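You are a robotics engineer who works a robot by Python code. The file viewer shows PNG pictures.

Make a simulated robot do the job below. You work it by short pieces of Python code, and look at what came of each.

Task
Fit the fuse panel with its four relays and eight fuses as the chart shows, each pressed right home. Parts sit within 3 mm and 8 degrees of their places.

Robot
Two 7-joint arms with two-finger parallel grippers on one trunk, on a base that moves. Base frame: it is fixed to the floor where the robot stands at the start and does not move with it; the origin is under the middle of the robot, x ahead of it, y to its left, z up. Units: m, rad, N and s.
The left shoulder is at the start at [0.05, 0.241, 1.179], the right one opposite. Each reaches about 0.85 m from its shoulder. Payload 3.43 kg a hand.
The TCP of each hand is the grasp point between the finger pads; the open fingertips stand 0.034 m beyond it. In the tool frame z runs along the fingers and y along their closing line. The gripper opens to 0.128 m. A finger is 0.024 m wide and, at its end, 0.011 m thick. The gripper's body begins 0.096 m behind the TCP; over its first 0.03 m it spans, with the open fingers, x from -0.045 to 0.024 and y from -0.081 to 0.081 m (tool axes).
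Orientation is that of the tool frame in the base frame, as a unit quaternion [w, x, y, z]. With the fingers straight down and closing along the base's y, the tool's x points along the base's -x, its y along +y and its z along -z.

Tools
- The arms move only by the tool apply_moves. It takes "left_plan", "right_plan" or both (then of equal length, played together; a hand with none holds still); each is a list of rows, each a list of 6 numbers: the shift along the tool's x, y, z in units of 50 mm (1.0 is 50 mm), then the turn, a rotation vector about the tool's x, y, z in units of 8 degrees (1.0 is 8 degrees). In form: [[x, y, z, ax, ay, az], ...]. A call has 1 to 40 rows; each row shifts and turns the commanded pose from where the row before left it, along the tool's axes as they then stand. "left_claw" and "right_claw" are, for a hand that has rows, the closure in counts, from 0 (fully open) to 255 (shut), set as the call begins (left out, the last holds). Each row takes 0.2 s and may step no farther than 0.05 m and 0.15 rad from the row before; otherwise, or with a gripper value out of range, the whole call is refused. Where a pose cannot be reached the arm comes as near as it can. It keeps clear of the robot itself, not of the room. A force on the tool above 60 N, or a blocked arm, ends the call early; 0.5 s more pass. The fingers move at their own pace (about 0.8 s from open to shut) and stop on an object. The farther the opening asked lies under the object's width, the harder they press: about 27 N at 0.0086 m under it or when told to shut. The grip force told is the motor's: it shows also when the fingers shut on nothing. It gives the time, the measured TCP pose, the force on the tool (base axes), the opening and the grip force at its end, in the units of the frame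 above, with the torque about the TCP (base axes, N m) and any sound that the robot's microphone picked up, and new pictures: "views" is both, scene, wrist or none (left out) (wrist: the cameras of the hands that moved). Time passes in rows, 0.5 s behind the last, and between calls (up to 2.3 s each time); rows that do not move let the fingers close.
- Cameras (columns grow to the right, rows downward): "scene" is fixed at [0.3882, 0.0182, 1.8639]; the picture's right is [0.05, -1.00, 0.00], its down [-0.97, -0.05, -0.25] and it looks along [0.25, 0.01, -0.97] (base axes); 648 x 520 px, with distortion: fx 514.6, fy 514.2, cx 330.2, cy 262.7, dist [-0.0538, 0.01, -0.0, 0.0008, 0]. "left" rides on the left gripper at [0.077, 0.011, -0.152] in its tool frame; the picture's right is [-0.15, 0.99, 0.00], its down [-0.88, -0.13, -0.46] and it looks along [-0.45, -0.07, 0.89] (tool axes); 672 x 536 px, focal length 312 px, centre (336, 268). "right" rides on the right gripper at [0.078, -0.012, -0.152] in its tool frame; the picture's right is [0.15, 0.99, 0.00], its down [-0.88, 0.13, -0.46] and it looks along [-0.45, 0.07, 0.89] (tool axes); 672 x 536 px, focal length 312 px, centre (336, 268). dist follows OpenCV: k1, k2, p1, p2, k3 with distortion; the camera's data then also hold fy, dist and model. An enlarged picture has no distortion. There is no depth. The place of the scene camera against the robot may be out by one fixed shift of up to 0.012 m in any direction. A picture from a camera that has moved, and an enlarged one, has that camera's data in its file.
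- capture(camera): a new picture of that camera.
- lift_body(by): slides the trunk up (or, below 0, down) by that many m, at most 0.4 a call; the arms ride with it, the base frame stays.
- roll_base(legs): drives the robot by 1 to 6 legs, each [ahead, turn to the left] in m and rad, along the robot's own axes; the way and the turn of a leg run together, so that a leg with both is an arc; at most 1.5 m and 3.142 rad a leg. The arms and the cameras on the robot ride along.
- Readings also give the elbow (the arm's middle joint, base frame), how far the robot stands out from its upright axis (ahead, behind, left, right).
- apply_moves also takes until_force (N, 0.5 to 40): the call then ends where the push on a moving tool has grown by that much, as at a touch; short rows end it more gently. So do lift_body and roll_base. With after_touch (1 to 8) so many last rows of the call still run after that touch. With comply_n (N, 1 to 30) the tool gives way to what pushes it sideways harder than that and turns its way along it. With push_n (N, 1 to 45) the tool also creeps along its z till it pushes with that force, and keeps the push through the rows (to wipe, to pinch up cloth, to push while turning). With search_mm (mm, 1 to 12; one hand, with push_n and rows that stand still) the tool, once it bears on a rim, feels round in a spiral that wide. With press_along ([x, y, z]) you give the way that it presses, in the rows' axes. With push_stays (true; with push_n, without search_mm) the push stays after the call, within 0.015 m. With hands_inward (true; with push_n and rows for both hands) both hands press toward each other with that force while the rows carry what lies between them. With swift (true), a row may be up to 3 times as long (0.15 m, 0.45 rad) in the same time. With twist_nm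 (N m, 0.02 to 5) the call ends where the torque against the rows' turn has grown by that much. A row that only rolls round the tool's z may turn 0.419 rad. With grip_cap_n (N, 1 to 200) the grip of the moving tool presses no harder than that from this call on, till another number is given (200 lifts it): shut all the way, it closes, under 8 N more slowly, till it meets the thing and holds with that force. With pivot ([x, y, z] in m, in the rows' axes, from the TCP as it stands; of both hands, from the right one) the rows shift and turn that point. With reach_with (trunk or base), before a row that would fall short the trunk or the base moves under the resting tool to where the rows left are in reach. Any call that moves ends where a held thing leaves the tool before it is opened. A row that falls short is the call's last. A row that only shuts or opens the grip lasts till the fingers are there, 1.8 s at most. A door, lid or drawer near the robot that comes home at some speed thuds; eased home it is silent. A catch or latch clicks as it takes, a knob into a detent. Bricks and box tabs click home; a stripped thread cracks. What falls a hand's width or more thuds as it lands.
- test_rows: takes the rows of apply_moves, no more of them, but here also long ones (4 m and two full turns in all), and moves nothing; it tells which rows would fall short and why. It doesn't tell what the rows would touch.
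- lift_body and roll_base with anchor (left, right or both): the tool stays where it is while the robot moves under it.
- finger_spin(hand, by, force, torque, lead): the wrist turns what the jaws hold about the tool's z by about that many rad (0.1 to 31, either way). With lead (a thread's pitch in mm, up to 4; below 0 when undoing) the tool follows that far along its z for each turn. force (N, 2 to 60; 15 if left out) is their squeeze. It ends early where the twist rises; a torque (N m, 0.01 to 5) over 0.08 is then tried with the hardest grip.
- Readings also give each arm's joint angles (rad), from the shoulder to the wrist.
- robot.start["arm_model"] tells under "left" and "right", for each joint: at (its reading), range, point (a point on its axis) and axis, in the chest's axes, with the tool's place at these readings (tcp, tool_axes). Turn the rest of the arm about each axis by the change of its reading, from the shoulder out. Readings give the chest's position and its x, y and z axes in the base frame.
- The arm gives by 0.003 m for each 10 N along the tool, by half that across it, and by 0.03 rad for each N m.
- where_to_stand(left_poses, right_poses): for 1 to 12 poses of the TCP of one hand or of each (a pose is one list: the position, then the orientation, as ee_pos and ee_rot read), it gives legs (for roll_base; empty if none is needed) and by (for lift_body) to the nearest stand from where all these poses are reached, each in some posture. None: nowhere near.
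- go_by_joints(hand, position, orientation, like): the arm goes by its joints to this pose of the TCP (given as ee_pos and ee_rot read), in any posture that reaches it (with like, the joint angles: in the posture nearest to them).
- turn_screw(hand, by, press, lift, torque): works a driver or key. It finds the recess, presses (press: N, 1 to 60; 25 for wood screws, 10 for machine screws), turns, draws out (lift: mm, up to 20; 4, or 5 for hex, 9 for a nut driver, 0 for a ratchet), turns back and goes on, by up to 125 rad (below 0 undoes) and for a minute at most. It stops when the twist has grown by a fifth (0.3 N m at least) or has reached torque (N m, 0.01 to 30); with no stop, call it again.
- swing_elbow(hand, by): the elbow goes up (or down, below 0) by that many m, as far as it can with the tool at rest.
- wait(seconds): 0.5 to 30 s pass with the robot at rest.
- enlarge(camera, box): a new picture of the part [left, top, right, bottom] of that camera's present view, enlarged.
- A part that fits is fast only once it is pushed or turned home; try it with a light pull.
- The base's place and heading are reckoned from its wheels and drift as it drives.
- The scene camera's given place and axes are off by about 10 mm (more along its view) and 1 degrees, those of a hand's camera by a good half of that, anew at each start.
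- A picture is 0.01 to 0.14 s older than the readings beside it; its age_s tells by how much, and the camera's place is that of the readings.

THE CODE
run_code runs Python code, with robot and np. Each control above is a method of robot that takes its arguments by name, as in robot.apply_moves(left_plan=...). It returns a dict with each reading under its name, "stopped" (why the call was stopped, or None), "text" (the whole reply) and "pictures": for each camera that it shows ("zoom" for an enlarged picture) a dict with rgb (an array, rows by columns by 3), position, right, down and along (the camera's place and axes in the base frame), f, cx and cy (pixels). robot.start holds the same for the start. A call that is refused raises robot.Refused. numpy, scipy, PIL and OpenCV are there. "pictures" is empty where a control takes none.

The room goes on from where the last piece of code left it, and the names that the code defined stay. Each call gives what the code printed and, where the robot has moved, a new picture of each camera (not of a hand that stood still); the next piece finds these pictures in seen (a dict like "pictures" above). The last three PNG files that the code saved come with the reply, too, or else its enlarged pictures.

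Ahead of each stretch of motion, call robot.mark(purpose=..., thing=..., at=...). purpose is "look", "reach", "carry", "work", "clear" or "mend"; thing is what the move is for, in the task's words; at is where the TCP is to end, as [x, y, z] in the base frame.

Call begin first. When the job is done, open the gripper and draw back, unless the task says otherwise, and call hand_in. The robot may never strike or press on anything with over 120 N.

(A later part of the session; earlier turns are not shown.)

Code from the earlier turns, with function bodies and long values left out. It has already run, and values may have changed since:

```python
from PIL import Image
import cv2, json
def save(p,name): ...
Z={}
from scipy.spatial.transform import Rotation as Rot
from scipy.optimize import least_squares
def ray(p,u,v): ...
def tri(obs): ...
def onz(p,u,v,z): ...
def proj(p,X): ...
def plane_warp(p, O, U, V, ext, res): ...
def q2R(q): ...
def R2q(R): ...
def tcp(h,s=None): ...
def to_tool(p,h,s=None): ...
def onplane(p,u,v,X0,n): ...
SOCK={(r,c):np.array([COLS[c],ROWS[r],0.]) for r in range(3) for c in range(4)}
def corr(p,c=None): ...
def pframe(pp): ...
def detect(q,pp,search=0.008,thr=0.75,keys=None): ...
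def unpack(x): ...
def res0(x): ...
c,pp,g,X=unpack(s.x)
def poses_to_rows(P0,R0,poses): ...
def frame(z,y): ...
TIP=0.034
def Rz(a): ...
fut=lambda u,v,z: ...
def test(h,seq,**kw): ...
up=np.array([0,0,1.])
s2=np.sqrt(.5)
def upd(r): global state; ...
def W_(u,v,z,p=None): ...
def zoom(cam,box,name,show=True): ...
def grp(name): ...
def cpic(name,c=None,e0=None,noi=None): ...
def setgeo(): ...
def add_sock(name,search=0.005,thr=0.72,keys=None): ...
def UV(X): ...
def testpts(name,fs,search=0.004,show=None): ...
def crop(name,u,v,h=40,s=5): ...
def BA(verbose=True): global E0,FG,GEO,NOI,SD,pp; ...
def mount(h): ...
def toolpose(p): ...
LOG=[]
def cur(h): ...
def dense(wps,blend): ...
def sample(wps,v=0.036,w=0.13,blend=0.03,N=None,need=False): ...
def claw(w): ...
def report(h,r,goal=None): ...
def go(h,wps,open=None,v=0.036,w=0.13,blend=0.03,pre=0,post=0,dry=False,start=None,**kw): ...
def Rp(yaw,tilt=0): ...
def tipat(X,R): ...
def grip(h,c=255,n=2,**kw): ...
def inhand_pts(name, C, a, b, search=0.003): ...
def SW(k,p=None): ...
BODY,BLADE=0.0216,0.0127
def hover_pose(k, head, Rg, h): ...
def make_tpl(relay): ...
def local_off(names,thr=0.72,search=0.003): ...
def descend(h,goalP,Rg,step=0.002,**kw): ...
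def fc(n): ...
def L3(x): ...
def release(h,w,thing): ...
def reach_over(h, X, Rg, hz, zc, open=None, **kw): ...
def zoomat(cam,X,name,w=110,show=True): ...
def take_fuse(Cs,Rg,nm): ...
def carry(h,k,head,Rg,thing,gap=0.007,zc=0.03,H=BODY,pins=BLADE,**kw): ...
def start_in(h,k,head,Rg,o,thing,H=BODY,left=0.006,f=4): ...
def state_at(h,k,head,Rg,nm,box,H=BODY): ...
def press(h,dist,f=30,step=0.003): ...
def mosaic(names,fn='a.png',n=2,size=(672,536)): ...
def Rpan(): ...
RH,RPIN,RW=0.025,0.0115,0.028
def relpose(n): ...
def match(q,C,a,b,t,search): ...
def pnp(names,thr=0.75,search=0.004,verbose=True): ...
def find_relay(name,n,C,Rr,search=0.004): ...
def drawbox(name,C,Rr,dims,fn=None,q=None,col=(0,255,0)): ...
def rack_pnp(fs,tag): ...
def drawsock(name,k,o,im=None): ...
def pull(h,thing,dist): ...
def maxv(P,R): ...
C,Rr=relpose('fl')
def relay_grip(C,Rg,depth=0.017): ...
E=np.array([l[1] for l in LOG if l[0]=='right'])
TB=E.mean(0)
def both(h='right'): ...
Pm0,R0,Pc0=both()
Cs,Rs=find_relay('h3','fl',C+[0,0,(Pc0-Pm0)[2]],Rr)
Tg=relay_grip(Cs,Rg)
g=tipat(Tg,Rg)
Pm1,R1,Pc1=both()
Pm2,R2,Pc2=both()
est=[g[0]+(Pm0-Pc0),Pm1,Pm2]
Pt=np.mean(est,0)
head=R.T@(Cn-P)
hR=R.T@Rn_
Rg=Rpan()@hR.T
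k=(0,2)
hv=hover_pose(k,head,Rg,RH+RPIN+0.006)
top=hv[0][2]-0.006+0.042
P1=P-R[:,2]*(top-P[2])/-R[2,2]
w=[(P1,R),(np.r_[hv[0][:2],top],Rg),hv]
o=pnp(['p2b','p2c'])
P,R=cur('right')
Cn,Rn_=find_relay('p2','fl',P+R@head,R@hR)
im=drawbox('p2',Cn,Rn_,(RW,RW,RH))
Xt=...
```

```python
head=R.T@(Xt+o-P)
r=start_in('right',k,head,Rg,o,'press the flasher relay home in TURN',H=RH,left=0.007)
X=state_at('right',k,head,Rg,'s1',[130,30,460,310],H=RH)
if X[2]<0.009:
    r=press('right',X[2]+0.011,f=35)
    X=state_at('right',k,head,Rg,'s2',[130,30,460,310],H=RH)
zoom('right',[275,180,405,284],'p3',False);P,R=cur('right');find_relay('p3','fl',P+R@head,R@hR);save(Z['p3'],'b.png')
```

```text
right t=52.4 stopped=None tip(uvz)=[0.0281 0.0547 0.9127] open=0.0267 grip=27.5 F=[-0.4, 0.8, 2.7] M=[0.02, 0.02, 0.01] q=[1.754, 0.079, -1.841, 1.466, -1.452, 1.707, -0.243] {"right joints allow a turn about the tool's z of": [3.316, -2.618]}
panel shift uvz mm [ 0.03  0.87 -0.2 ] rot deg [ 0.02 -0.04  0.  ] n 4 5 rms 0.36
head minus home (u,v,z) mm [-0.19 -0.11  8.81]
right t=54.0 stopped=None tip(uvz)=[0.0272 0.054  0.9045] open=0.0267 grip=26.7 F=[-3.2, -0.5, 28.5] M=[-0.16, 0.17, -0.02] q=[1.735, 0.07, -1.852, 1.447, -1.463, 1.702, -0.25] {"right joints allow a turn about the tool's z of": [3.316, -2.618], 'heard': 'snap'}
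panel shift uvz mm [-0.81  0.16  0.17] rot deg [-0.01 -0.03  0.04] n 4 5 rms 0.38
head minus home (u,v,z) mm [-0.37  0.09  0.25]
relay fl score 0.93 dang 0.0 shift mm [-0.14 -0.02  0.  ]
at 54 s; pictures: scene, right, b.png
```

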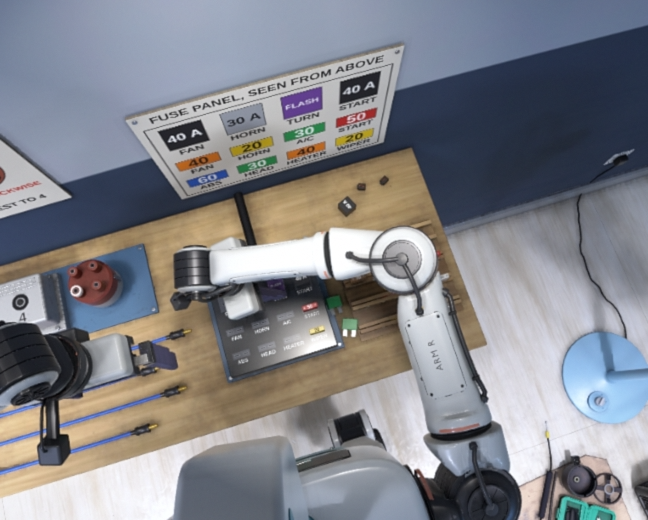

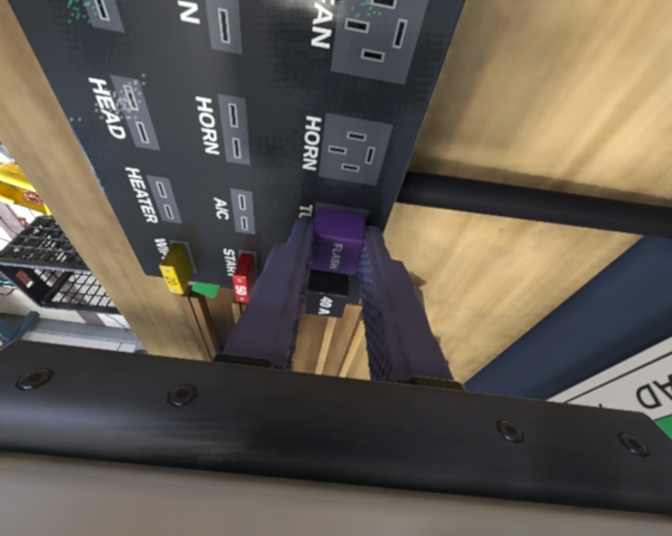

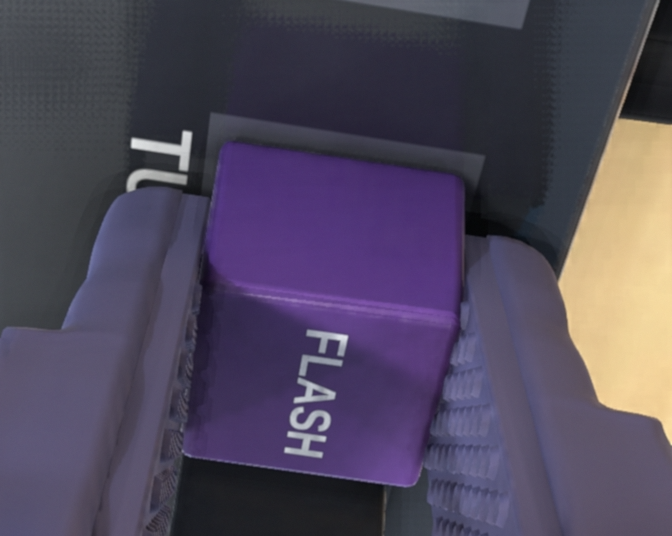

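```python
r=pull('right','flasher relay in TURN',0.0132)
X=state_at('right',k,head,Rg,'s3',[130,30,460,310],H=RH)
FL,FT=0.0292,0.0089
bo,bi=0.0121,0.0041;T=-(BODY+BLADE);e=0.0003
def bl(n,*uv): return [(n,(a,0.0004,T),u) for a,u in zip((bo,bi,-bi,-bo),uv)]
def bd(n,*uv): return [(n,(sa*(FL/2-e),FT/2-e,w),u) for (sa,w),u in zip(((1,-e),(-1,-e),(-1,-BODY+e),(1,-BODY+e)),uv)]
LY={'g2':bl('green0',(305,461),(343,464),(383,467),(421,469))+bd('green0',(302,293),(445,299),(440,407),(296,400))+bl('r2c',(154,152),(130,198),(107,243),(84,286))+bd('r2c',(323,243),(236,399),(137,336),(226,175))+bl('r1g',(377,116),(348,97),(316,74),(285,55))+bd('r1g',(307,271),(195,198),(247,109),(357,182)),
'g1':bl('green0',(196,261),(231,253),(267,243),(301,234))+bd('green0',(139,104),(267,71),(298,170),(172,204))+bl('r2c',(427,123),(412,179),(395,234),(380,285))+bd('r2c',(633,145),(561,330),(448,317),(508,122))+bl('r1g',(380,342),(346,338),(310,329),(278,326))+bd('r1g',(360,501),(238,482),(254,384),(378,405)),
'bl':bl('blue0',(407,317),(395,272),(380,225),(368,180))+bd('blue0',(217,373),(172,208),(296,180),(340,343))+bl('r1r',(166,95),(164,121),(164,144),(163,171))+bd('r1r',(260,108),(255,194),(195,182),(201,96))}
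LP={}
Rlie=np.array([[-1,0,0],[0,0,1],[0,1,0.]]).T
for n,(u,v,a) in {'g2':(0.145,-0.04,-22),'g1':(0.125,0.01,0),'bl':(0.28,-0.045,90)}.items():
    def pose(x): return W_(*x[:3]),Rpan()@Rot.from_rotvec(x[3:6]).as_matrix()@Rz(np.radians(a))@Rlie
    def f(x):
        C,Rr=pose(x);return np.concatenate([proj(cpic(k_),C+Rr@np.array(p_))[0]-uv for k_,p_,uv in LY[n]])
    s=least_squares(f,[u,v,0.866,0,0,0],x_scale=0.01,loss='soft_l1');C,Rr=LP[n]=pose(s.x)
    print(n,'head',UV(C),'tips',UV(C+Rr@[0,0,T]),'rms',np.sqrt((s.fun**2).mean()).round(2));print((Rpan().T@Rr).T)
    print('  corners',[UV(C+Rr@[sa*FL/2,-FT/2,w]) for sa in(1,-1) for w in(0,-BODY)],'blade tips',[UV(C+Rr@[sa*0.008,0,T]) for sa in(1,-1)])
def drawfuse(name,C,Rr,q=None,im=None):
    q=q or cpic(name);q=dict(q)
    if im is not None: q['rgb']=im
    q['rgb']=drawbox(name,C,Rr,(FL,FT,BODY),q=q)
    for s_ in(1,-1): q['rgb']=drawbox(name,C+Rr@[s_*0.0081,0,-BODY],Rr,(0.008,0.0008,BLADE),q=q,col=(255,0,0))
    return q['rgb']
mosaic([drawfuse('r3c',*LP['g1'],im=drawfuse('r3c',*LP['g2'])),drawfuse('z9',*LP['g1'],im=drawfuse('z9',*LP['g2'])),drawfuse('v3_blue',*LP['bl']),drawfuse('z4',*LP['bl'])])
# rails, plate and panel edge
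for nm,a_,b_ in[('rail3 near-left top',('green0',401,219),('r1g',192,291)),('rail3 far-left top',('green0',381,142),('r1g',181,372)),('rail4 far-left top',('green0',451,364),('r1g',219,135)),('plate corner',('r2c',38,103),('r1g',413,9))]:
    X_,e_=tri([(cpic(a_[0]),*a_[1:]),(cpic(b_[0]),*b_[1:])]);print(nm,UV(X_),np.round(e_,4))
q=cpic('green0');print('panel edge',UV(onz(q,80,0,pp[2])),UV(onz(q,236,519,pp[2])))
```

```text
right t=55.3 stopped=None tip(uvz)=[0.0274 0.0548 0.9032] open=0.0267 grip=27.1 F=[-2.81, 0.28, -0.31] M=[-0.02, 0.02, -0.04] q=[1.738, 0.073, -1.85, 1.456, -1.459, 1.7, -0.246] {"right joints allow a turn about the tool's z of": [3.316, -2.618]}
panel shift uvz mm [-0.68  0.89 -1.05] rot deg [-0.03 -0.05  0.06] n 4 5 rms 0.37
head minus home (u,v,z) mm [-0.27  0.15  0.19]
g2 head [ 0.1447 -0.0427  0.8675] tips [ 0.1322 -0.0745  0.8642] rms 1.47
[[-0.9227  0.3721 -0.1013]
 [-0.1292 -0.0507  0.9903]
 [ 0.3634  0.9268  0.0948]]
  corners [array([ 0.1318, -0.0371,  0.8616]), array([ 0.1239, -0.0571,  0.8595]), array([ 0.1587, -0.0479,  0.8646]), array([ 0.1509, -0.0679,  0.8625])] blade tips [array([ 0.1248, -0.0715,  0.8634]), array([ 0.1396, -0.0775,  0.865 ])]
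g1 head [0.1228 0.0088 0.8693] tips [ 0.1231 -0.0254  0.8673] rms 1.49
[[-0.9579 -0.0237  0.2861]
 [ 0.287  -0.0544  0.9564]
 [-0.0071  0.9982  0.059 ]]
  corners [array([0.1076, 0.0087, 0.8692]), array([ 0.1077, -0.0128,  0.8679]), array([0.1355, 0.0094, 0.8609]), array([ 0.1357, -0.0122,  0.8596])] blade tips [array([ 0.1154, -0.0256,  0.8696]), array([ 0.1307, -0.0252,  0.865 ])]
bl head [ 0.2811 -0.0448  0.8691] tips [ 0.3153 -0.0473  0.8695] rms 1.21
[[-0.0719 -0.9973 -0.0133]
 [-0.0119 -0.0125  0.9999]
 [-0.9973  0.0721 -0.0109]]
  corners [array([ 0.2801, -0.0593,  0.8645]), array([ 0.3016, -0.0609,  0.8647]), array([ 0.2822, -0.0302,  0.8649]), array([ 0.3037, -0.0318,  0.8651])] blade tips [array([ 0.3147, -0.0553,  0.8694]), array([ 0.3159, -0.0393,  0.8696])]
rail3 near-left top [ 0.1549 -0.0299  0.87  ] [0.0006 0.0006]
rail3 far-left top [ 0.155  -0.014   0.8771] [0.0001 0.0001]
rail4 far-left top [ 0.1546 -0.0619  0.8784] [0.0003 0.0003]
plate corner [ 0.1194 -0.0908  0.8748] [0.0001 0.0001]
panel edge [0.1039 0.0288 0.8966] [ 0.1027 -0.0802  0.8966]
at 55 s; pictures: scene, a.png
```

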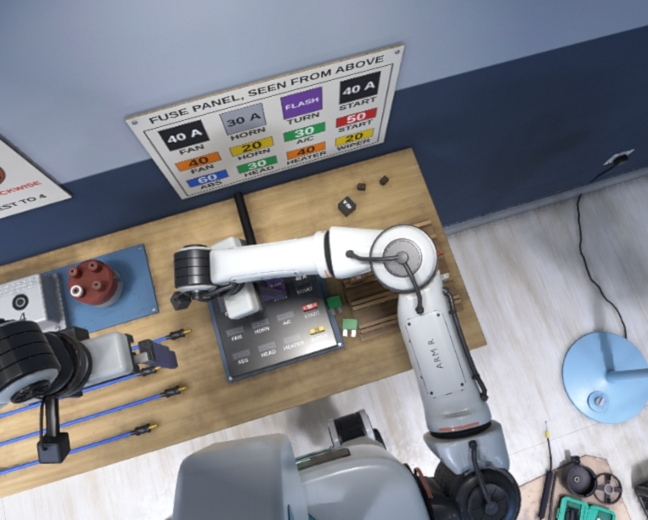

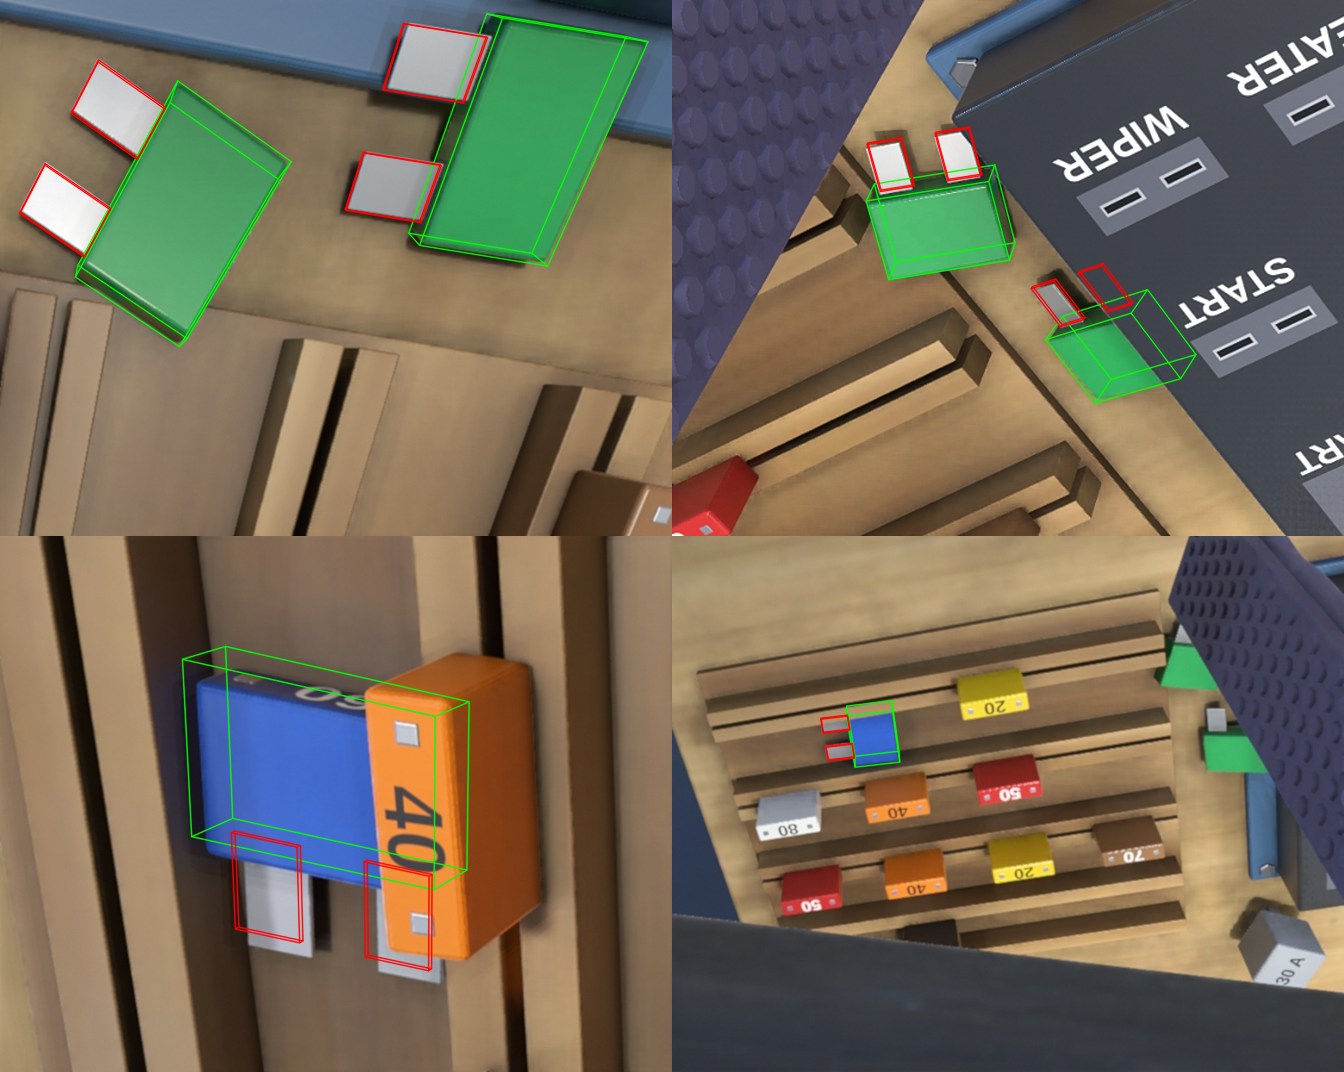

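```python
r=pull('right','flasher relay in TURN',0.0012)
X=state_at('right',k,head,Rg,'s4',[130,30,460,310],H=RH)
LEN=BODY+BLADE
def grasp_A(C,Rr,ntip=-0.003,pitch=0,yaw=0,da=0):
    a,n,w=Rr.T
    R=frame(-n,w)@Rot.from_euler('xz',[pitch,yaw],degrees=True).as_matrix()
    return tipat(C-w*LEN/2+n*ntip+a*da,R)
def foot(P,R,op,h=0):
    return [[P+R@[x,s*y,TIP-h] for x,y in((0.012,op/2),(0.012,op/2+0.011),(-0.012,op/2+0.011),(-0.012,op/2))] for s in(1,-1)]
GA={'g2':dict(ntip=-0.0032,pitch=-2.7),'g1':dict(ntip=-0.003,pitch=-1.5),'bl':dict(ntip=-0.0038)}
ims=[]
for n,pics in(('g2',('green0','r1g')),('g1',('green0','r1g')),('bl',('blue0','r1r'))):
    P,R=grasp_A(*LP[n],**GA[n]);print(n,(Rpan().T@R).T.round(3).tolist())
    for f_ in foot(P,R,0.040): print('   ',[UV(x).round(4).tolist() for x in f_])
    for nm in pics:
        q=cpic(nm);im=np.ascontiguousarray(q['rgb'].copy())
        for h_,col in((0,(255,0,0)),(0.014,(255,255,0))):
            for f_ in foot(P,R,0.040,h_): cv2.polylines(im,[((proj(q,f_)-0.5)*16).astype(np.int32)],True,col,1,cv2.LINE_AA,4)
        ims.append(im)
mosaic(ims[:4]);mosaic(ims[4:],'b.png')
q=cpic('green0');print('plate edge',UV(onz(q,303,519,0.8655)),UV(onz(q,145,0,0.8655)));q=cpic('r1g');print(UV(onz(q,353,330,0.8655)),UV(onz(q,410,20,0.8655)))
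```

```text
right t=56.2 stopped=None tip(uvz)=[0.0274 0.0548 0.9032] open=0.0267 grip=26.8 F=[-2.11, 1.88, -2.67] M=[0.06, -0.02, -0.04] q=[1.738, 0.075, -1.85, 1.459, -1.459, 1.698, -0.246] {"right joints allow a turn about the tool's z of": [3.316, -2.618]}
panel shift uvz mm [-0.65  0.89 -1.06] rot deg [-0.03 -0.05  0.06] n 4 5 rms 0.37
head minus home (u,v,z) mm [-0.2   0.14  0.21]
g2 [[-0.923, 0.372, -0.101], [0.357, 0.923, 0.141], [0.146, 0.094, -0.985]]
    [[0.1349, -0.0355, 0.8643], [0.1389, -0.0254, 0.8659], [0.161, -0.0343, 0.8683], [0.1571, -0.0445, 0.8667]]
    [[0.1207, -0.0725, 0.8586], [0.1167, -0.0826, 0.8571], [0.1389, -0.0915, 0.8595], [0.1428, -0.0814, 0.8611]]
g1 [[-0.958, -0.024, 0.286], [0.0, 0.996, 0.084], [-0.287, 0.081, -0.955]]
    [[0.1106, 0.0115, 0.8705], [0.1106, 0.0225, 0.8714], [0.1336, 0.023, 0.8646], [0.1336, 0.0121, 0.8637]]
    [[0.1106, -0.0284, 0.8672], [0.1106, -0.0393, 0.8662], [0.1336, -0.0387, 0.8594], [0.1336, -0.0278, 0.8603]]
bl [[-0.072, -0.997, -0.013], [-0.997, 0.072, -0.011], [0.012, 0.013, -1.0]]
    [[0.2774, -0.0565, 0.8651], [0.2665, -0.0557, 0.865], [0.2682, -0.0318, 0.8653], [0.2792, -0.0326, 0.8655]]
    [[0.3173, -0.0594, 0.8656], [0.3283, -0.0602, 0.8657], [0.33, -0.0363, 0.866], [0.319, -0.0355, 0.8659]]
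plate edge [ 0.1171 -0.0813  0.8655] [0.1183 0.0311 0.8655]
[ 0.1176 -0.027   0.8655] [ 0.1183 -0.0891  0.8655]
at 56 s; pictures: scene, a.png, b.png
```

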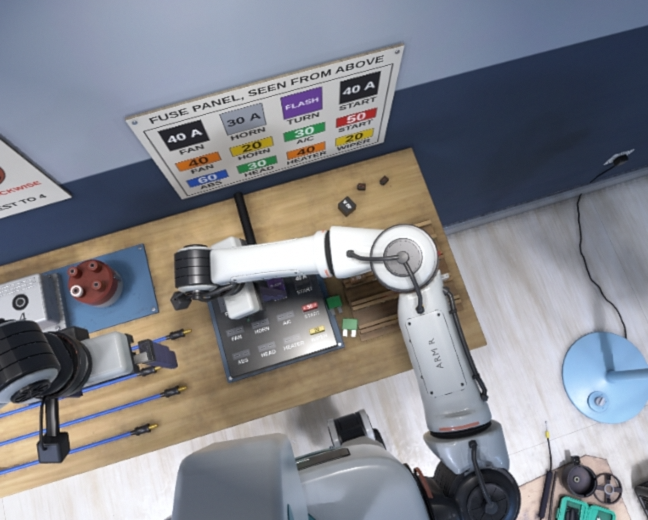

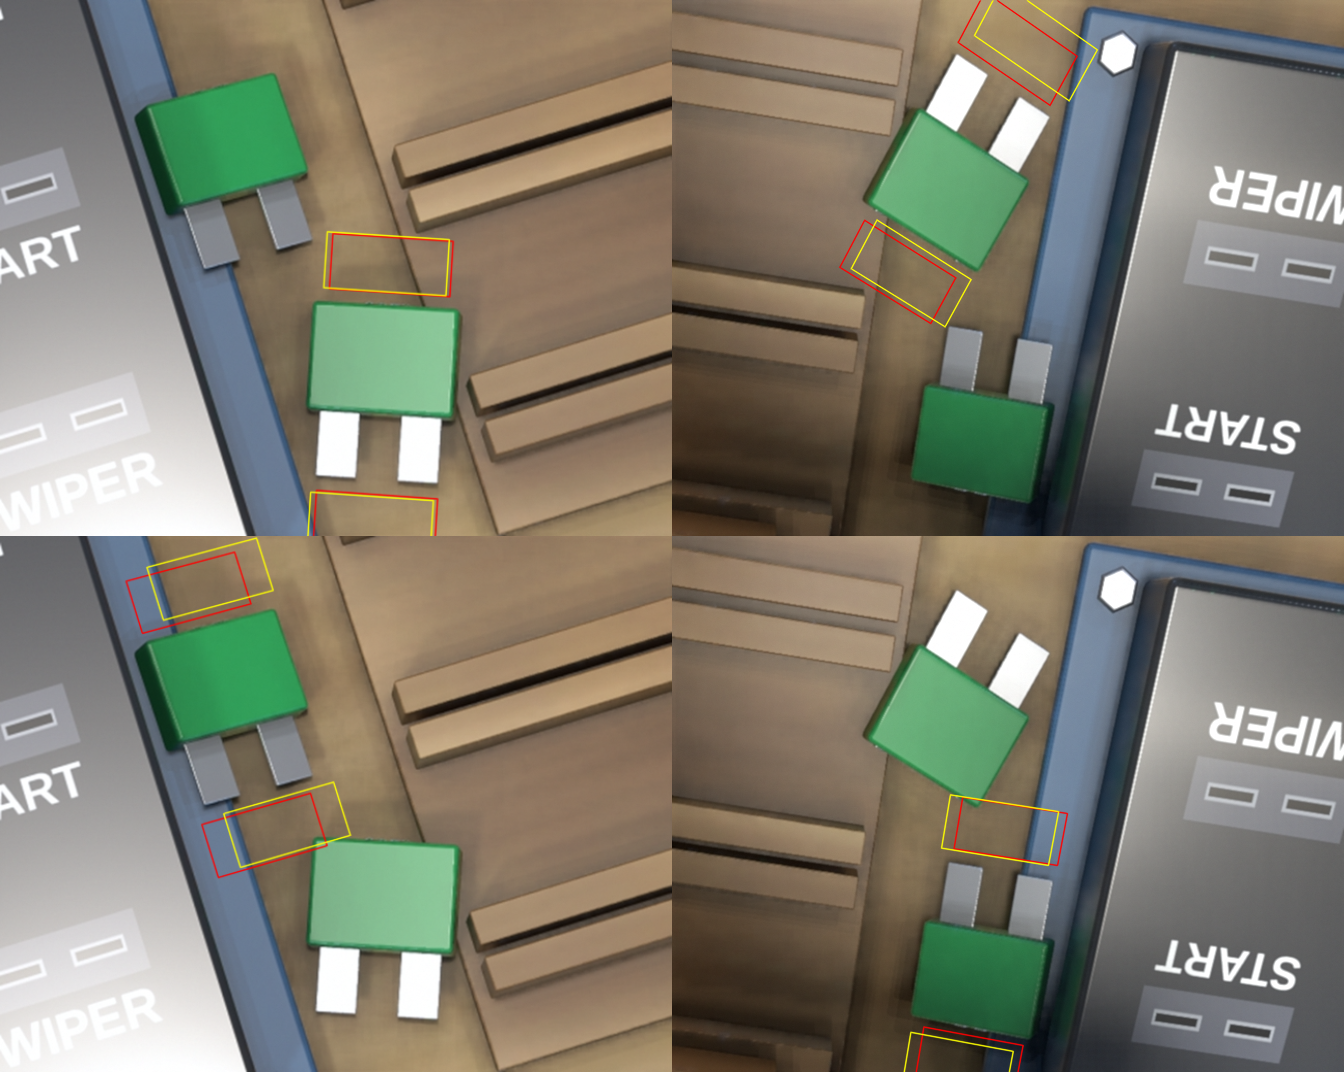

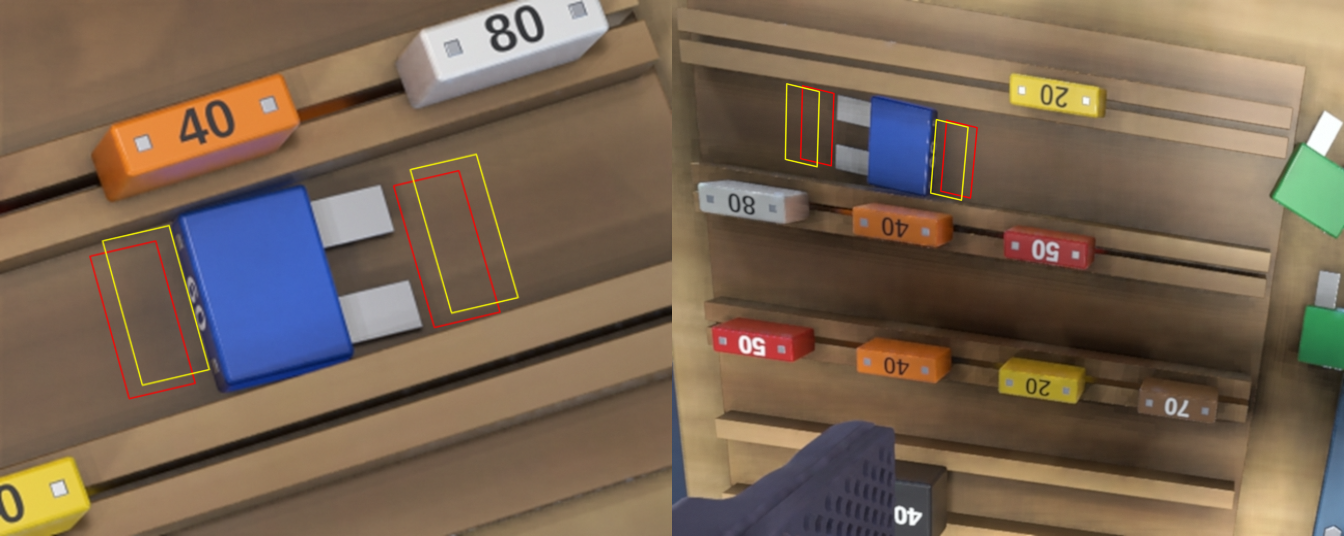

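```python
GA={'g2':dict(ntip=-0.0031,pitch=2.7,yaw=-3,da=-0.0004),'g1':dict(ntip=-0.003,pitch=1.7),'bl':dict(ntip=-0.0038,yaw=-2)}
gP,gR=grasp_A(*LP['g2'],**GA['g2'])
for f_ in foot(gP,gR,0.0395): print('   ',[UV(x).round(4).tolist() for x in f_])
def fit_fuse(name,C,Rr,color,q=None,sp=0.0012,sr=0.01,r=0.0007,show=None,search=0.0035):
    q=q or corr(Z[name]);f=cv2.GaussianBlur(q['rgb'].astype(np.float32),(0,0),0.8);Rc,G,B=f.transpose(2,0,1)
    ch=((G-np.maximum(Rc,B))/(G+12) if color=='g' else (B-np.maximum(Rc,G))/(B+12)).astype(np.float32)
    thr=0.13 if color=='g' else 0.36
    cs=np.array([[sa*(FL/2-r),sn*(FT/2-r),w] for sa in(1,-1) for sn in(1,-1) for w in(-r,-BODY+r)])
    pose=lambda x:(C+x[:3]+Rr@[0,0,-0.011]-Rot.from_rotvec(x[3:]).as_matrix()@Rr@[0,0,-0.011],Rot.from_rotvec(x[3:]).as_matrix()@Rr)
    x=np.zeros(6);sc=q['f']/((C-q['position'])@q['along']);H,Wd=ch.shape
    for it,srch in enumerate((search,0.0015,0.0008)):
        C_,R_=pose(x);uv=proj(q,C_+cs@R_.T);hull=cv2.convexHull(uv.astype(np.float32),returnPoints=False).ravel();cen=uv.mean(0);ob=[]
        for i,j in zip(hull,np.roll(hull,-1)):
            d=uv[j]-uv[i];L=np.linalg.norm(d)
            if L<12: continue
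            nrm=np.array([d[1],-d[0]])/L;nrm*=np.sign(nrm@(uv[i]-cen))
            for t in np.linspace(0.12,0.88,max(2,int(L/8))):
                p0=uv[i]+d*t+nrm*r*sc;ss=np.arange(-srch*sc-5,srch*sc+5,0.5);pts=p0+ss[:,None]*nrm
                if pts.min()<1 or pts[:,0].max()>Wd-1 or pts[:,1].max()>H-1: continue
                v=cv2.remap(ch,(pts[:,0]-.5).astype(np.float32)[None],(pts[:,1]-.5).astype(np.float32)[None],cv2.INTER_LINEAR)[0]
                g=v[:-8]-v[8:];g[(v[:-8]<thr)|(v[8:]>thr)]=0;m=g.argmax()
                if g[m]<0.1: continue
                seg=v[m:m+9];mid=(seg[0]+seg[-1])/2;kk=np.argmax(seg<mid);fr=(seg[kk-1]-mid)/(seg[kk-1]-seg[kk])
                ob.append((i,j,p0+nrm*(ss[m+kk-1]+0.5*fr),nrm))
        def res(x):
            C_,R_=pose(x);X=C_+cs@R_.T;uv=proj(q,X);out=[]
            for i,j,p,nrm in ob:
                d=uv[j]-uv[i];n_=np.array([d[1],-d[0]])/np.linalg.norm(d);n_*=np.sign(n_@nrm);out.append((p-uv[i])@n_-r*sc)
            return np.r_[np.array(out)/3.,x[:3]/sp,x[3:]/sr]
        s=least_squares(res,x,x_scale=0.001,loss='cauchy',f_scale=3 if it==0 else 0.7);x=s.x
    C_,R_=pose(x);print(name,'n',len(ob),'med res px',np.median(abs(s.fun[:-6])*3).round(2),'shift(a,n,w) mm',(Rr.T@x[:3]*1e3).round(2),'rot deg',np.degrees(Rr.T@x[3:]).round(2))
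    if show:
        im=drawfuse(name,C_,R_,q=q)
        for o_ in ob: cv2.circle(im,tuple(int(a) for a in o_[2]),2,(255,255,0),-1)
        Image.fromarray(im).save(show)
    return C_,R_
_=fit_fuse('r3c',*LP['g2'],'g',q=cpic('r3c'),show='a.png')
release('right',0.042,'flasher relay in TURN')
robot.mark(purpose='reach',thing='near green 30 A fuse, lying on the bench',at=L3(gP))
P,R=cur('right');tip=P+R[:,2]*TIP;T0=gP+gR[:,2]*TIP
r=go('right',[tipat(tip-R[:,2]*0.045,R),tipat(np.r_[(T0-gR[:,2]*0.04)[:2],0.946],gR),tipat(T0-gR[:,2]*0.024,gR)],open=0.0395,blend=0.02)
zoom('right',[270,165,410,277],'h4',False);C2,R2=fit_fuse('h4',*LP['g2'],'g',show='b.png')
zoom('right',[230,0,560,200],'h4b',False);o=pnp(['h4b'])
```

```text
[[0.1343, -0.036, 0.8624], [0.1378, -0.0256, 0.8629], [0.1604, -0.0334, 0.8654], [0.1568, -0.0438, 0.8649]]
    [[0.1216, -0.0734, 0.8607], [0.1181, -0.0838, 0.8602], [0.1407, -0.0916, 0.8628], [0.1442, -0.0812, 0.8633]]
r3c n 78 med res px 0.41 shift(a,n,w) mm [ 0.31 -0.26  0.08] rot deg [ 0.04  0.08 -0.  ]
right t=57.0 stopped=None tip(uvz)=[0.0282 0.0558 0.9071] open=0.0419 grip=0.1 F=[-1.26, 0.66, -1.37] M=[0.0, 0.0, 0.03] q=[1.74, 0.077, -1.848, 1.456, -1.459, 1.702, -0.25] {"right joints allow a turn about the tool's z of": [3.316, -2.618]}
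right t=59.5 stopped=None tip(uvz)=[ 0.1367 -0.0609  0.8846] open=0.0397 grip=0.0 F=[0.4, 0.3, 0.0] M=[0.03, 0.0, -0.01] q=[1.758, 0.731, -1.869, 2.255, -1.585, 1.466, 0.264]
   err(tool,mm)=[-0.59 -2.02  2.04] rot(deg)=[-0.01 -0.08  0.22] {"right joints allow a turn about the tool's z of": [2.618, -3.142]}
h4 n 75 med res px 0.51 shift(a,n,w) mm [-4.65 -8.74 -0.44] rot deg [ 6.75  0.47 -0.11]
panel shift uvz mm [-0.09 -1.   -0.12] rot deg [-0.   -0.    0.01] n 0 2 rms 0.01
at 59 s; pictures: scene, right, a.png, b.png
```

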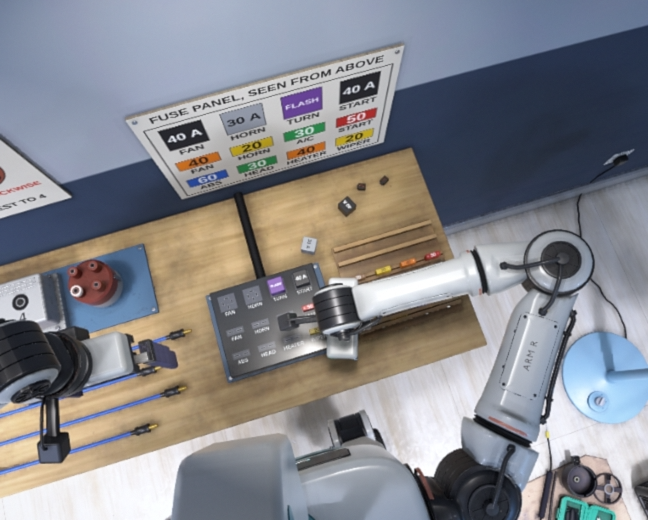

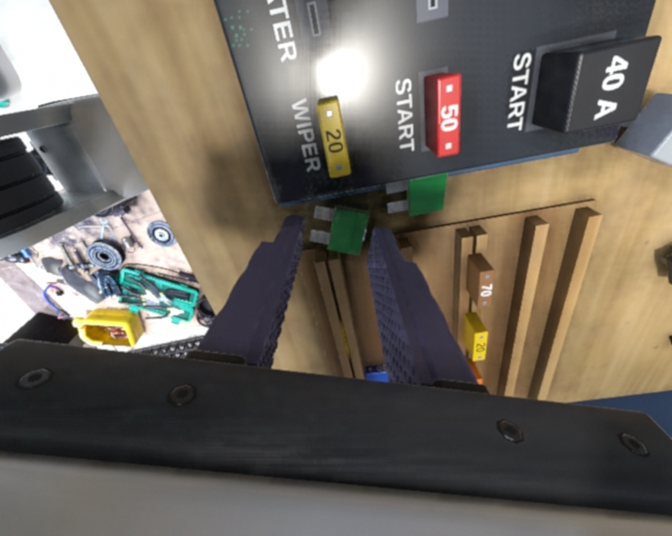

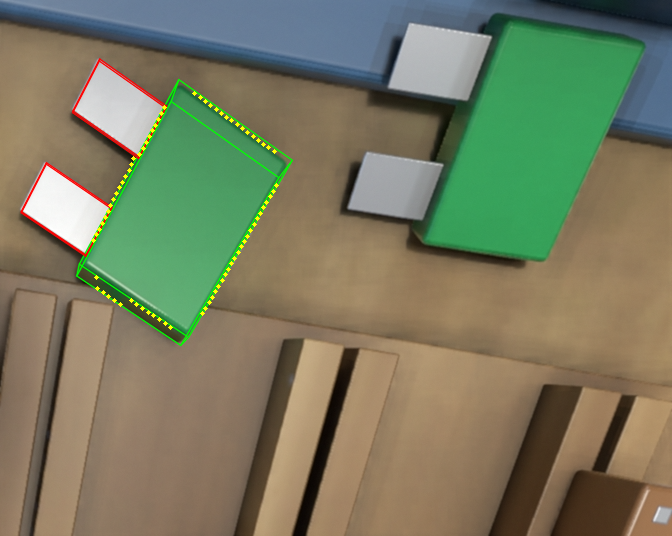

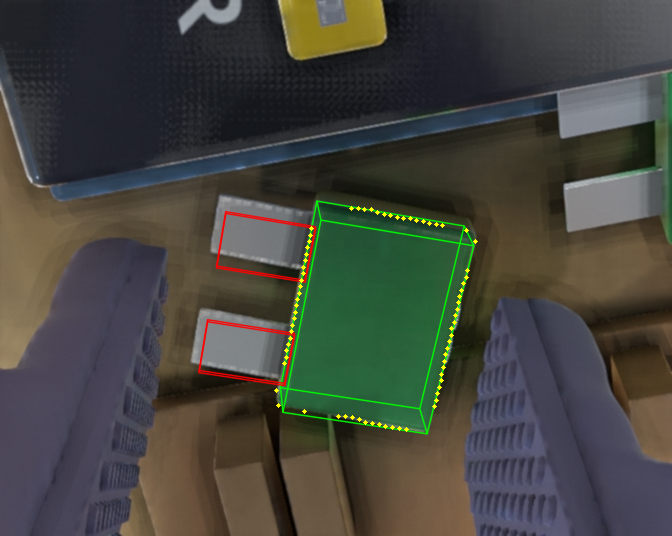

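```python
def click_shift(name,C,Rr,cl,sp=0.001,x0=np.zeros(3),sr=None):
    q=corr(Z[name])
    def pose(x):
        Rx=Rot.from_rotvec(x[3:]).as_matrix();m=Rr@[0,0,-0.017];return C+x[:3]+m-Rx@m,Rx@Rr
    def f(x):
        C_,R_=pose(x);return np.r_[np.concatenate([proj(q,C_+R_@np.array(p_))[0]-uv for _,p_,uv in cl])/1.5,(x[:3]-x0)/sp,x[3:]/(sr or 0.001)]
    s=least_squares(f,np.r_[x0,0,0,0],x_scale=0.001);print(name,'shift uvz',(Rpan().T@s.x[:3]*1e3).round(2),'rot(a,n,w)',np.degrees(Rr.T@s.x[3:]).round(2),'res',(s.fun[:-6]*1.5).round(1));return pose(s.x)
zoom('right',[270,30,400,190],'h4c',False);zoom('right',[380,30,560,180],'h4d',False)
o=pnp(['h4c','h4d'])
C2,R2=click_shift('h4',*LP['g2'],bl('h4',(220,196),(211,250),(201,309),(191,363)),x0=o)
gP,gR=grasp_A(C2,R2,**GA['g2'])
im=drawfuse('h4',C2,R2,q=corr(Z['h4']))
for f_ in foot(gP,gR,0.0395): cv2.polylines(im,[((proj(corr(Z['h4']),f_)-0.5)*16).astype(np.int32)],True,(255,255,0),1,cv2.LINE_AA,4)
Image.fromarray(im).save('a.png')
P,R=cur('right');print(R.T@(gP-P)*1e3, (both()[0]-P)*1e3)
```

```text
panel shift uvz mm [-0.1  -1.   -0.12] rot deg [-0.   -0.    0.01] n 0 3 rms 0.01
h4 shift uvz [ 0.1  -1.25  0.47] rot(a,n,w) [ 0.  0. -0.] res [ 0.3 -0.3 -0.5  2.4 -0.3 -0.5  0.5 -1.7]
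[ 0.0719  0.8941 21.5028] [ 0.5461 -0.3562 -0.0962]
at 59 s; pictures: a.png
```

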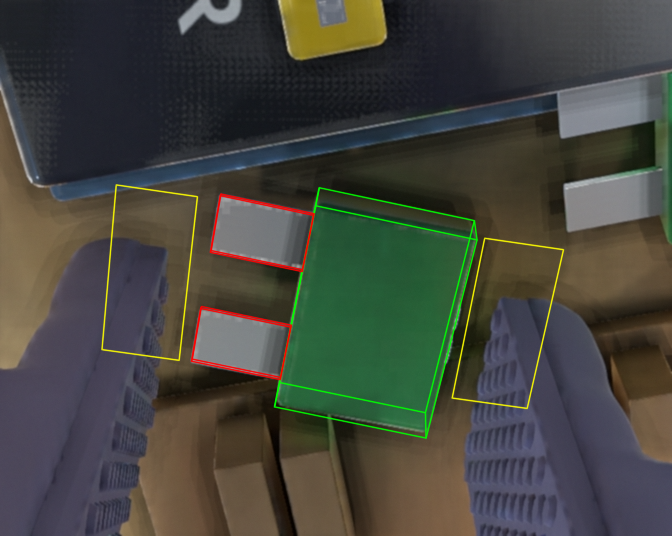

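```python
def slide(h,gP,gR,step=0.004,last=0.002,**kw):
    # straight in along the goal's z; sideways error is taken up in the first row
    P,R=cur(h);z=gR[:,2];d=(gP-P)@z;poses=[];s_=d
    while s_>1e-6:
        s_=max(0,s_-(step if s_>0.007 else last));poses.append((gP-z*s_,gR))
    r=upd(robot.apply_moves(**{h+'_plan':poses_to_rows(P,R,poses)},**kw));report(h,r,(gP,gR));return r
r=slide('right',gP,gR,until_force=3)
zoom('right',[270,180,410,292],'h5');zoom('right',[270,20,560,200],'h5b',False);o=pnp(['h5b'])
P,R=cur('right');print('tip',UV(P+R[:,2]*TIP-o),'wanted',UV(grasp_A(*LP['g2'],**GA['g2'])[0]+gR[:,2]*TIP))
```

```text
right t=61.3 stopped=None tip(uvz)=[ 0.1388 -0.0582  0.8634] open=0.0397 grip=0.0 F=[0.7, -0.2, -1.0] M=[0.02, 0.02, 0.0] q=[1.714, 0.733, -1.899, 2.246, -1.648, 1.44, 0.264]
   err(tool,mm)=[ 1.06  1.4  -0.12] rot(deg)=[-0.03 -0.09  0.09] {"right joints allow a turn about the tool's z of": [2.793, -3.142]}
panel shift uvz mm [-0.49  0.67  0.06] rot deg [-0.  0. -0.] n 0 1 rms 0.01
tip [ 0.1393 -0.0589  0.8633] wanted [ 0.1392 -0.0586  0.8628]
at 61 s; pictures: scene, right, h5.png
```

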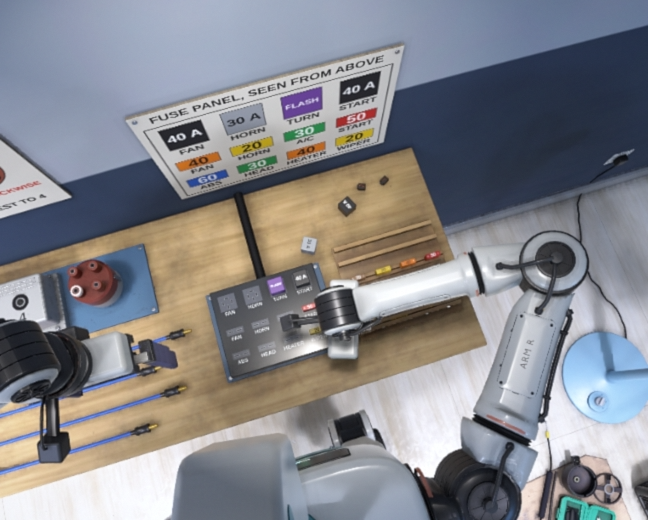

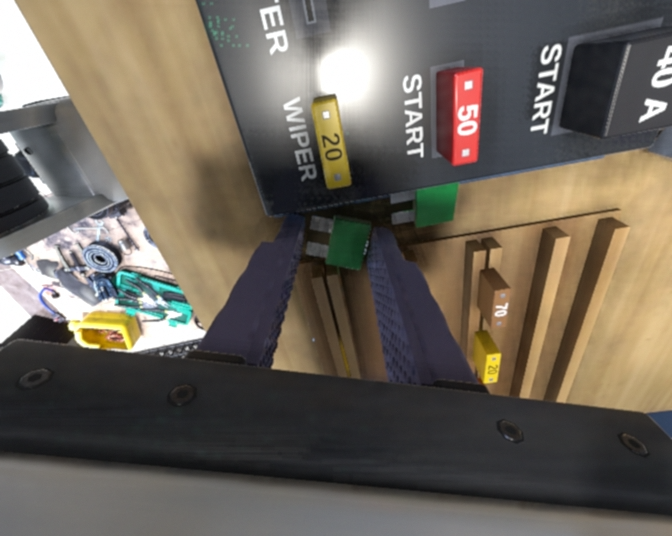

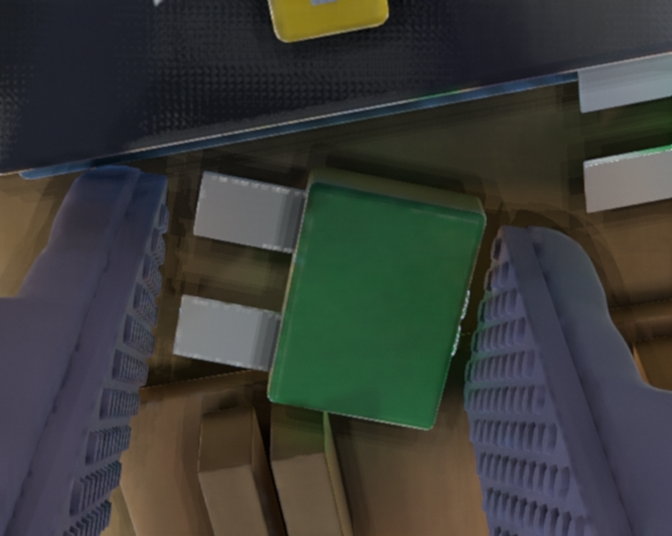

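```python
r=upd(robot.apply_moves(right_plan=[[0,0,0.0012/0.05,0,0,0]]+[[0.]*6]*6,right_claw=255,grip_cap_n=14));report('right',r)
zoom('right',[270,180,410,292],'h6')
```

```text
right t=62.8 stopped=None tip(uvz)=[ 0.1392 -0.0595  0.8629] open=0.0337 grip=13.2 F=[-0.02, -0.24, -0.02] M=[0.01, 0.0, 0.01] q=[1.71, 0.731, -1.901, 2.246, -1.651, 1.438, 0.265] {"right joints allow a turn about the tool's z of": [2.793, -3.142]}
at 63 s; pictures: scene, right, h6.png
```

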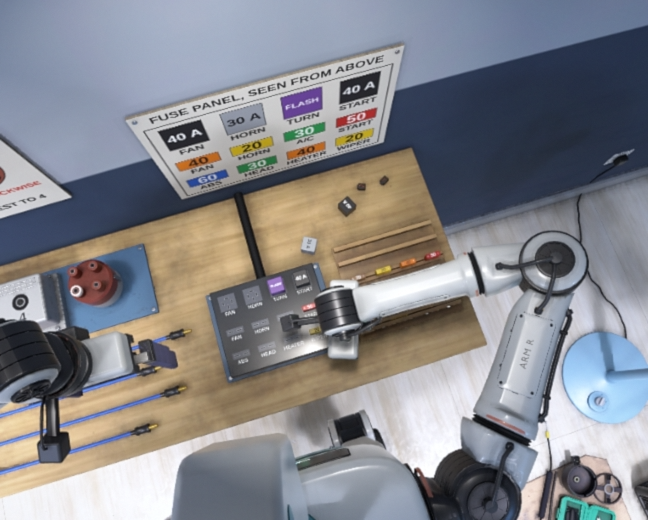

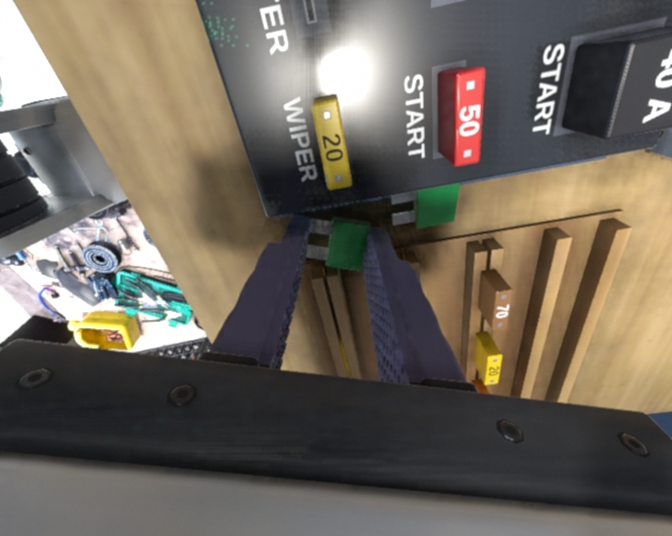

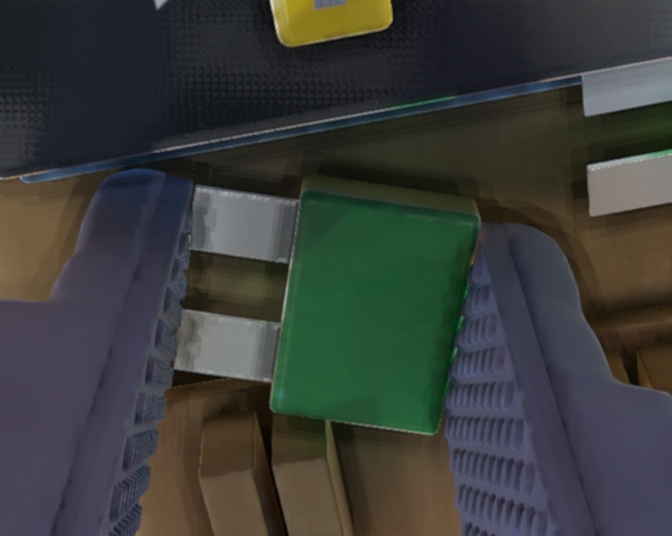

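```python
def inA(name,cl,ntip=0.004):
    P,R=toolpose(Z[name]);Rf=R@np.array([[1,0,0],[0,0,-1],[0,1,0.]]).T
    C_,R_=click_shift(name,P+R@[0,LEN/2,TIP-ntip],Rf,cl,sp=0.001,sr=0.02)
    print('in hand head',(R.T@(C_-P)*1e3).round(2));return R.T@(C_-P),R.T@R_
hA,hRA=inA('h6',bl('h6',(197,185),(191,249),(180,309),(174,370))+bd('h6',(479,219),(438,435),(270,410),(300,192)))
def boxpts(lo,hi,n=5): return np.array(np.meshgrid(*[np.linspace(a,b,n) for a,b in zip(lo,hi)])).reshape(3,-1).T
def handpts(op=0.045):
    return np.vstack([boxpts([-0.045,-0.081,-0.2],[0.03,0.081,-0.096],7),boxpts([0.03,-0.035,-0.2],[0.105,0.035,-0.135]),boxpts([-0.05,-0.05,-0.28],[0.05,0.05,-0.2]),boxpts([-0.012,op/2,-0.096],[0.012,op/2+0.015,0.034],8),boxpts([-0.012,-op/2-0.015,-0.096],[0.012,-op/2,0.034],8)])
from scipy.spatial import cKDTree
def go2(wl,wr,lopen=None,ropen=None,bl_=0.03,br=0.03,dry=False,ldelay=0,rdelay=0,v=0.036,**kw):
    sl_,sr_=cur('left'),cur('right')
    N=max(sample([sl_]+wl,v=v,blend=bl_,need=True)+ldelay,sample([sr_]+wr,v=v,blend=br,need=True)+rdelay)
    pl=[sl_]*ldelay+sample([sl_]+wl,v=v,blend=bl_,N=N-ldelay);pr=[sr_]*rdelay+sample([sr_]+wr,v=v,blend=br,N=N-rdelay);hp=handpts()
    ds=[cKDTree(a[0]+hp@a[1].T).query(b[0]+hp@b[1].T)[0].min() for a,b in zip(pl,pr)]
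    a=dict(left_plan=poses_to_rows(*sl_,pl),right_plan=poses_to_rows(*sr_,pr))
    if dry: print(N,'gap mm',(np.array(ds)*1e3).round(0),robot.test_rows(**a)['text']);return min(ds)
    if lopen is not None: a['left_claw']=claw(lopen)
    if ropen is not None: a['right_claw']=claw(ropen)
    r=upd(robot.apply_moves(**a,**kw));report('left',r,wl[-1]);report('right',r,wr[-1]);return r
O,U,V=pframe(pp)
Hh=W_(0.06,-0.045,0.99);wv=(-U+up)*s2;nv=(U+up)*s2;RfH=np.stack([np.cross(nv,wv),nv,wv],1)
RBh=frame(-wv,V)
def handover_paths(hA,hRA,lift=0.065):
    RA=RfH@np.array([[1,0,0],[0,0,-1],[0,1,0.]]);PA=Hh-RA@hA
    P,R=cur('right')
    wr=[(P-R[:,2]*lift,R),(PA,RA)]
    pre=tipat(Hh+wv*0.028-nv*0.002,RBh)
    return pre,wr
pre,wr=handover_paths(hA,hRA,0.075)
wl=[(pre[0]+wv*0.04,RBh),pre]
print(go2(wl,wr,dry=True,br=0.025,ldelay=2))
```

```text
h6 shift uvz [0.05 0.01 0.07] rot(a,n,w) [-1.63  0.38 -1.41] res [-2.1  0.4 -3.1 -0.8  1.   1.1  0.5 -1.7  0.2 -0.  -1.5 -0.5  1.7  0.7  3.2  0.8]
in hand head [ 0.07 17.18 29.46]
20 gap mm [174. 166. 157. 150. 139. 130. 125. 121. 120. 122. 126. 125. 118. 111.  94.  79.  68.  45.  22.  13.] every row is in reach
0.012979177430982135
at 63 s; pictures: scene
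```

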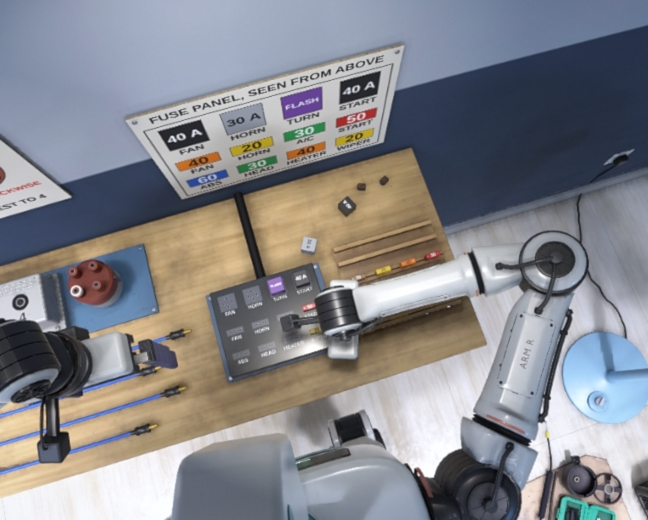

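```python
robot.mark(purpose='carry',thing='green 30 A fuse, to pass it to the left hand blades down',at=L3(wr[-1][0]))
r=go2(wl,wr,lopen=0.044,br=0.025,ldelay=2)
zoomat('left',Hh-wv*0.012,'m1',w=140);zoom('right',[270,170,410,282],'m1r')
```

```text
left t=67.3 stopped=None tip(uvz)=[ 0.0397 -0.0437  1.0083] open=0.0442 grip=0.0 F=[-0.2, -0.4, 0.8] M=[-0.02, -0.03, 0.0] q=[1.607, 0.646, -1.515, 2.154, 1.691, -0.838, -0.075]
   err(tool,mm)=[-0.62  1.19  0.72] rot(deg)=[-0.18  0.04 -0.01] {"left joints allow a turn about the tool's z of": [2.793, -3.84], "right joints allow a turn about the tool's z of": [5.585, -0.524]}
right t=67.3 stopped=None tip(uvz)=[ 0.0699 -0.0442  0.9744] open=0.0337 grip=12.7 F=[-0.6, -1.3, -0.5] M=[0.03, 0.02, 0.01] q=[1.62, 1.278, -1.658, 2.234, -1.04, 0.923, -2.391]
   err(tool,mm)=[-0.84 -0.97 -0.52] rot(deg)=[-0.12  0.11 -0.22] {"left joints allow a turn about the tool's z of": [2.793, -3.84], "right joints allow a turn about the tool's z of": [5.585, -0.524]}
at 67 s; pictures: scene, right, left, m1.png, m1r.png
```

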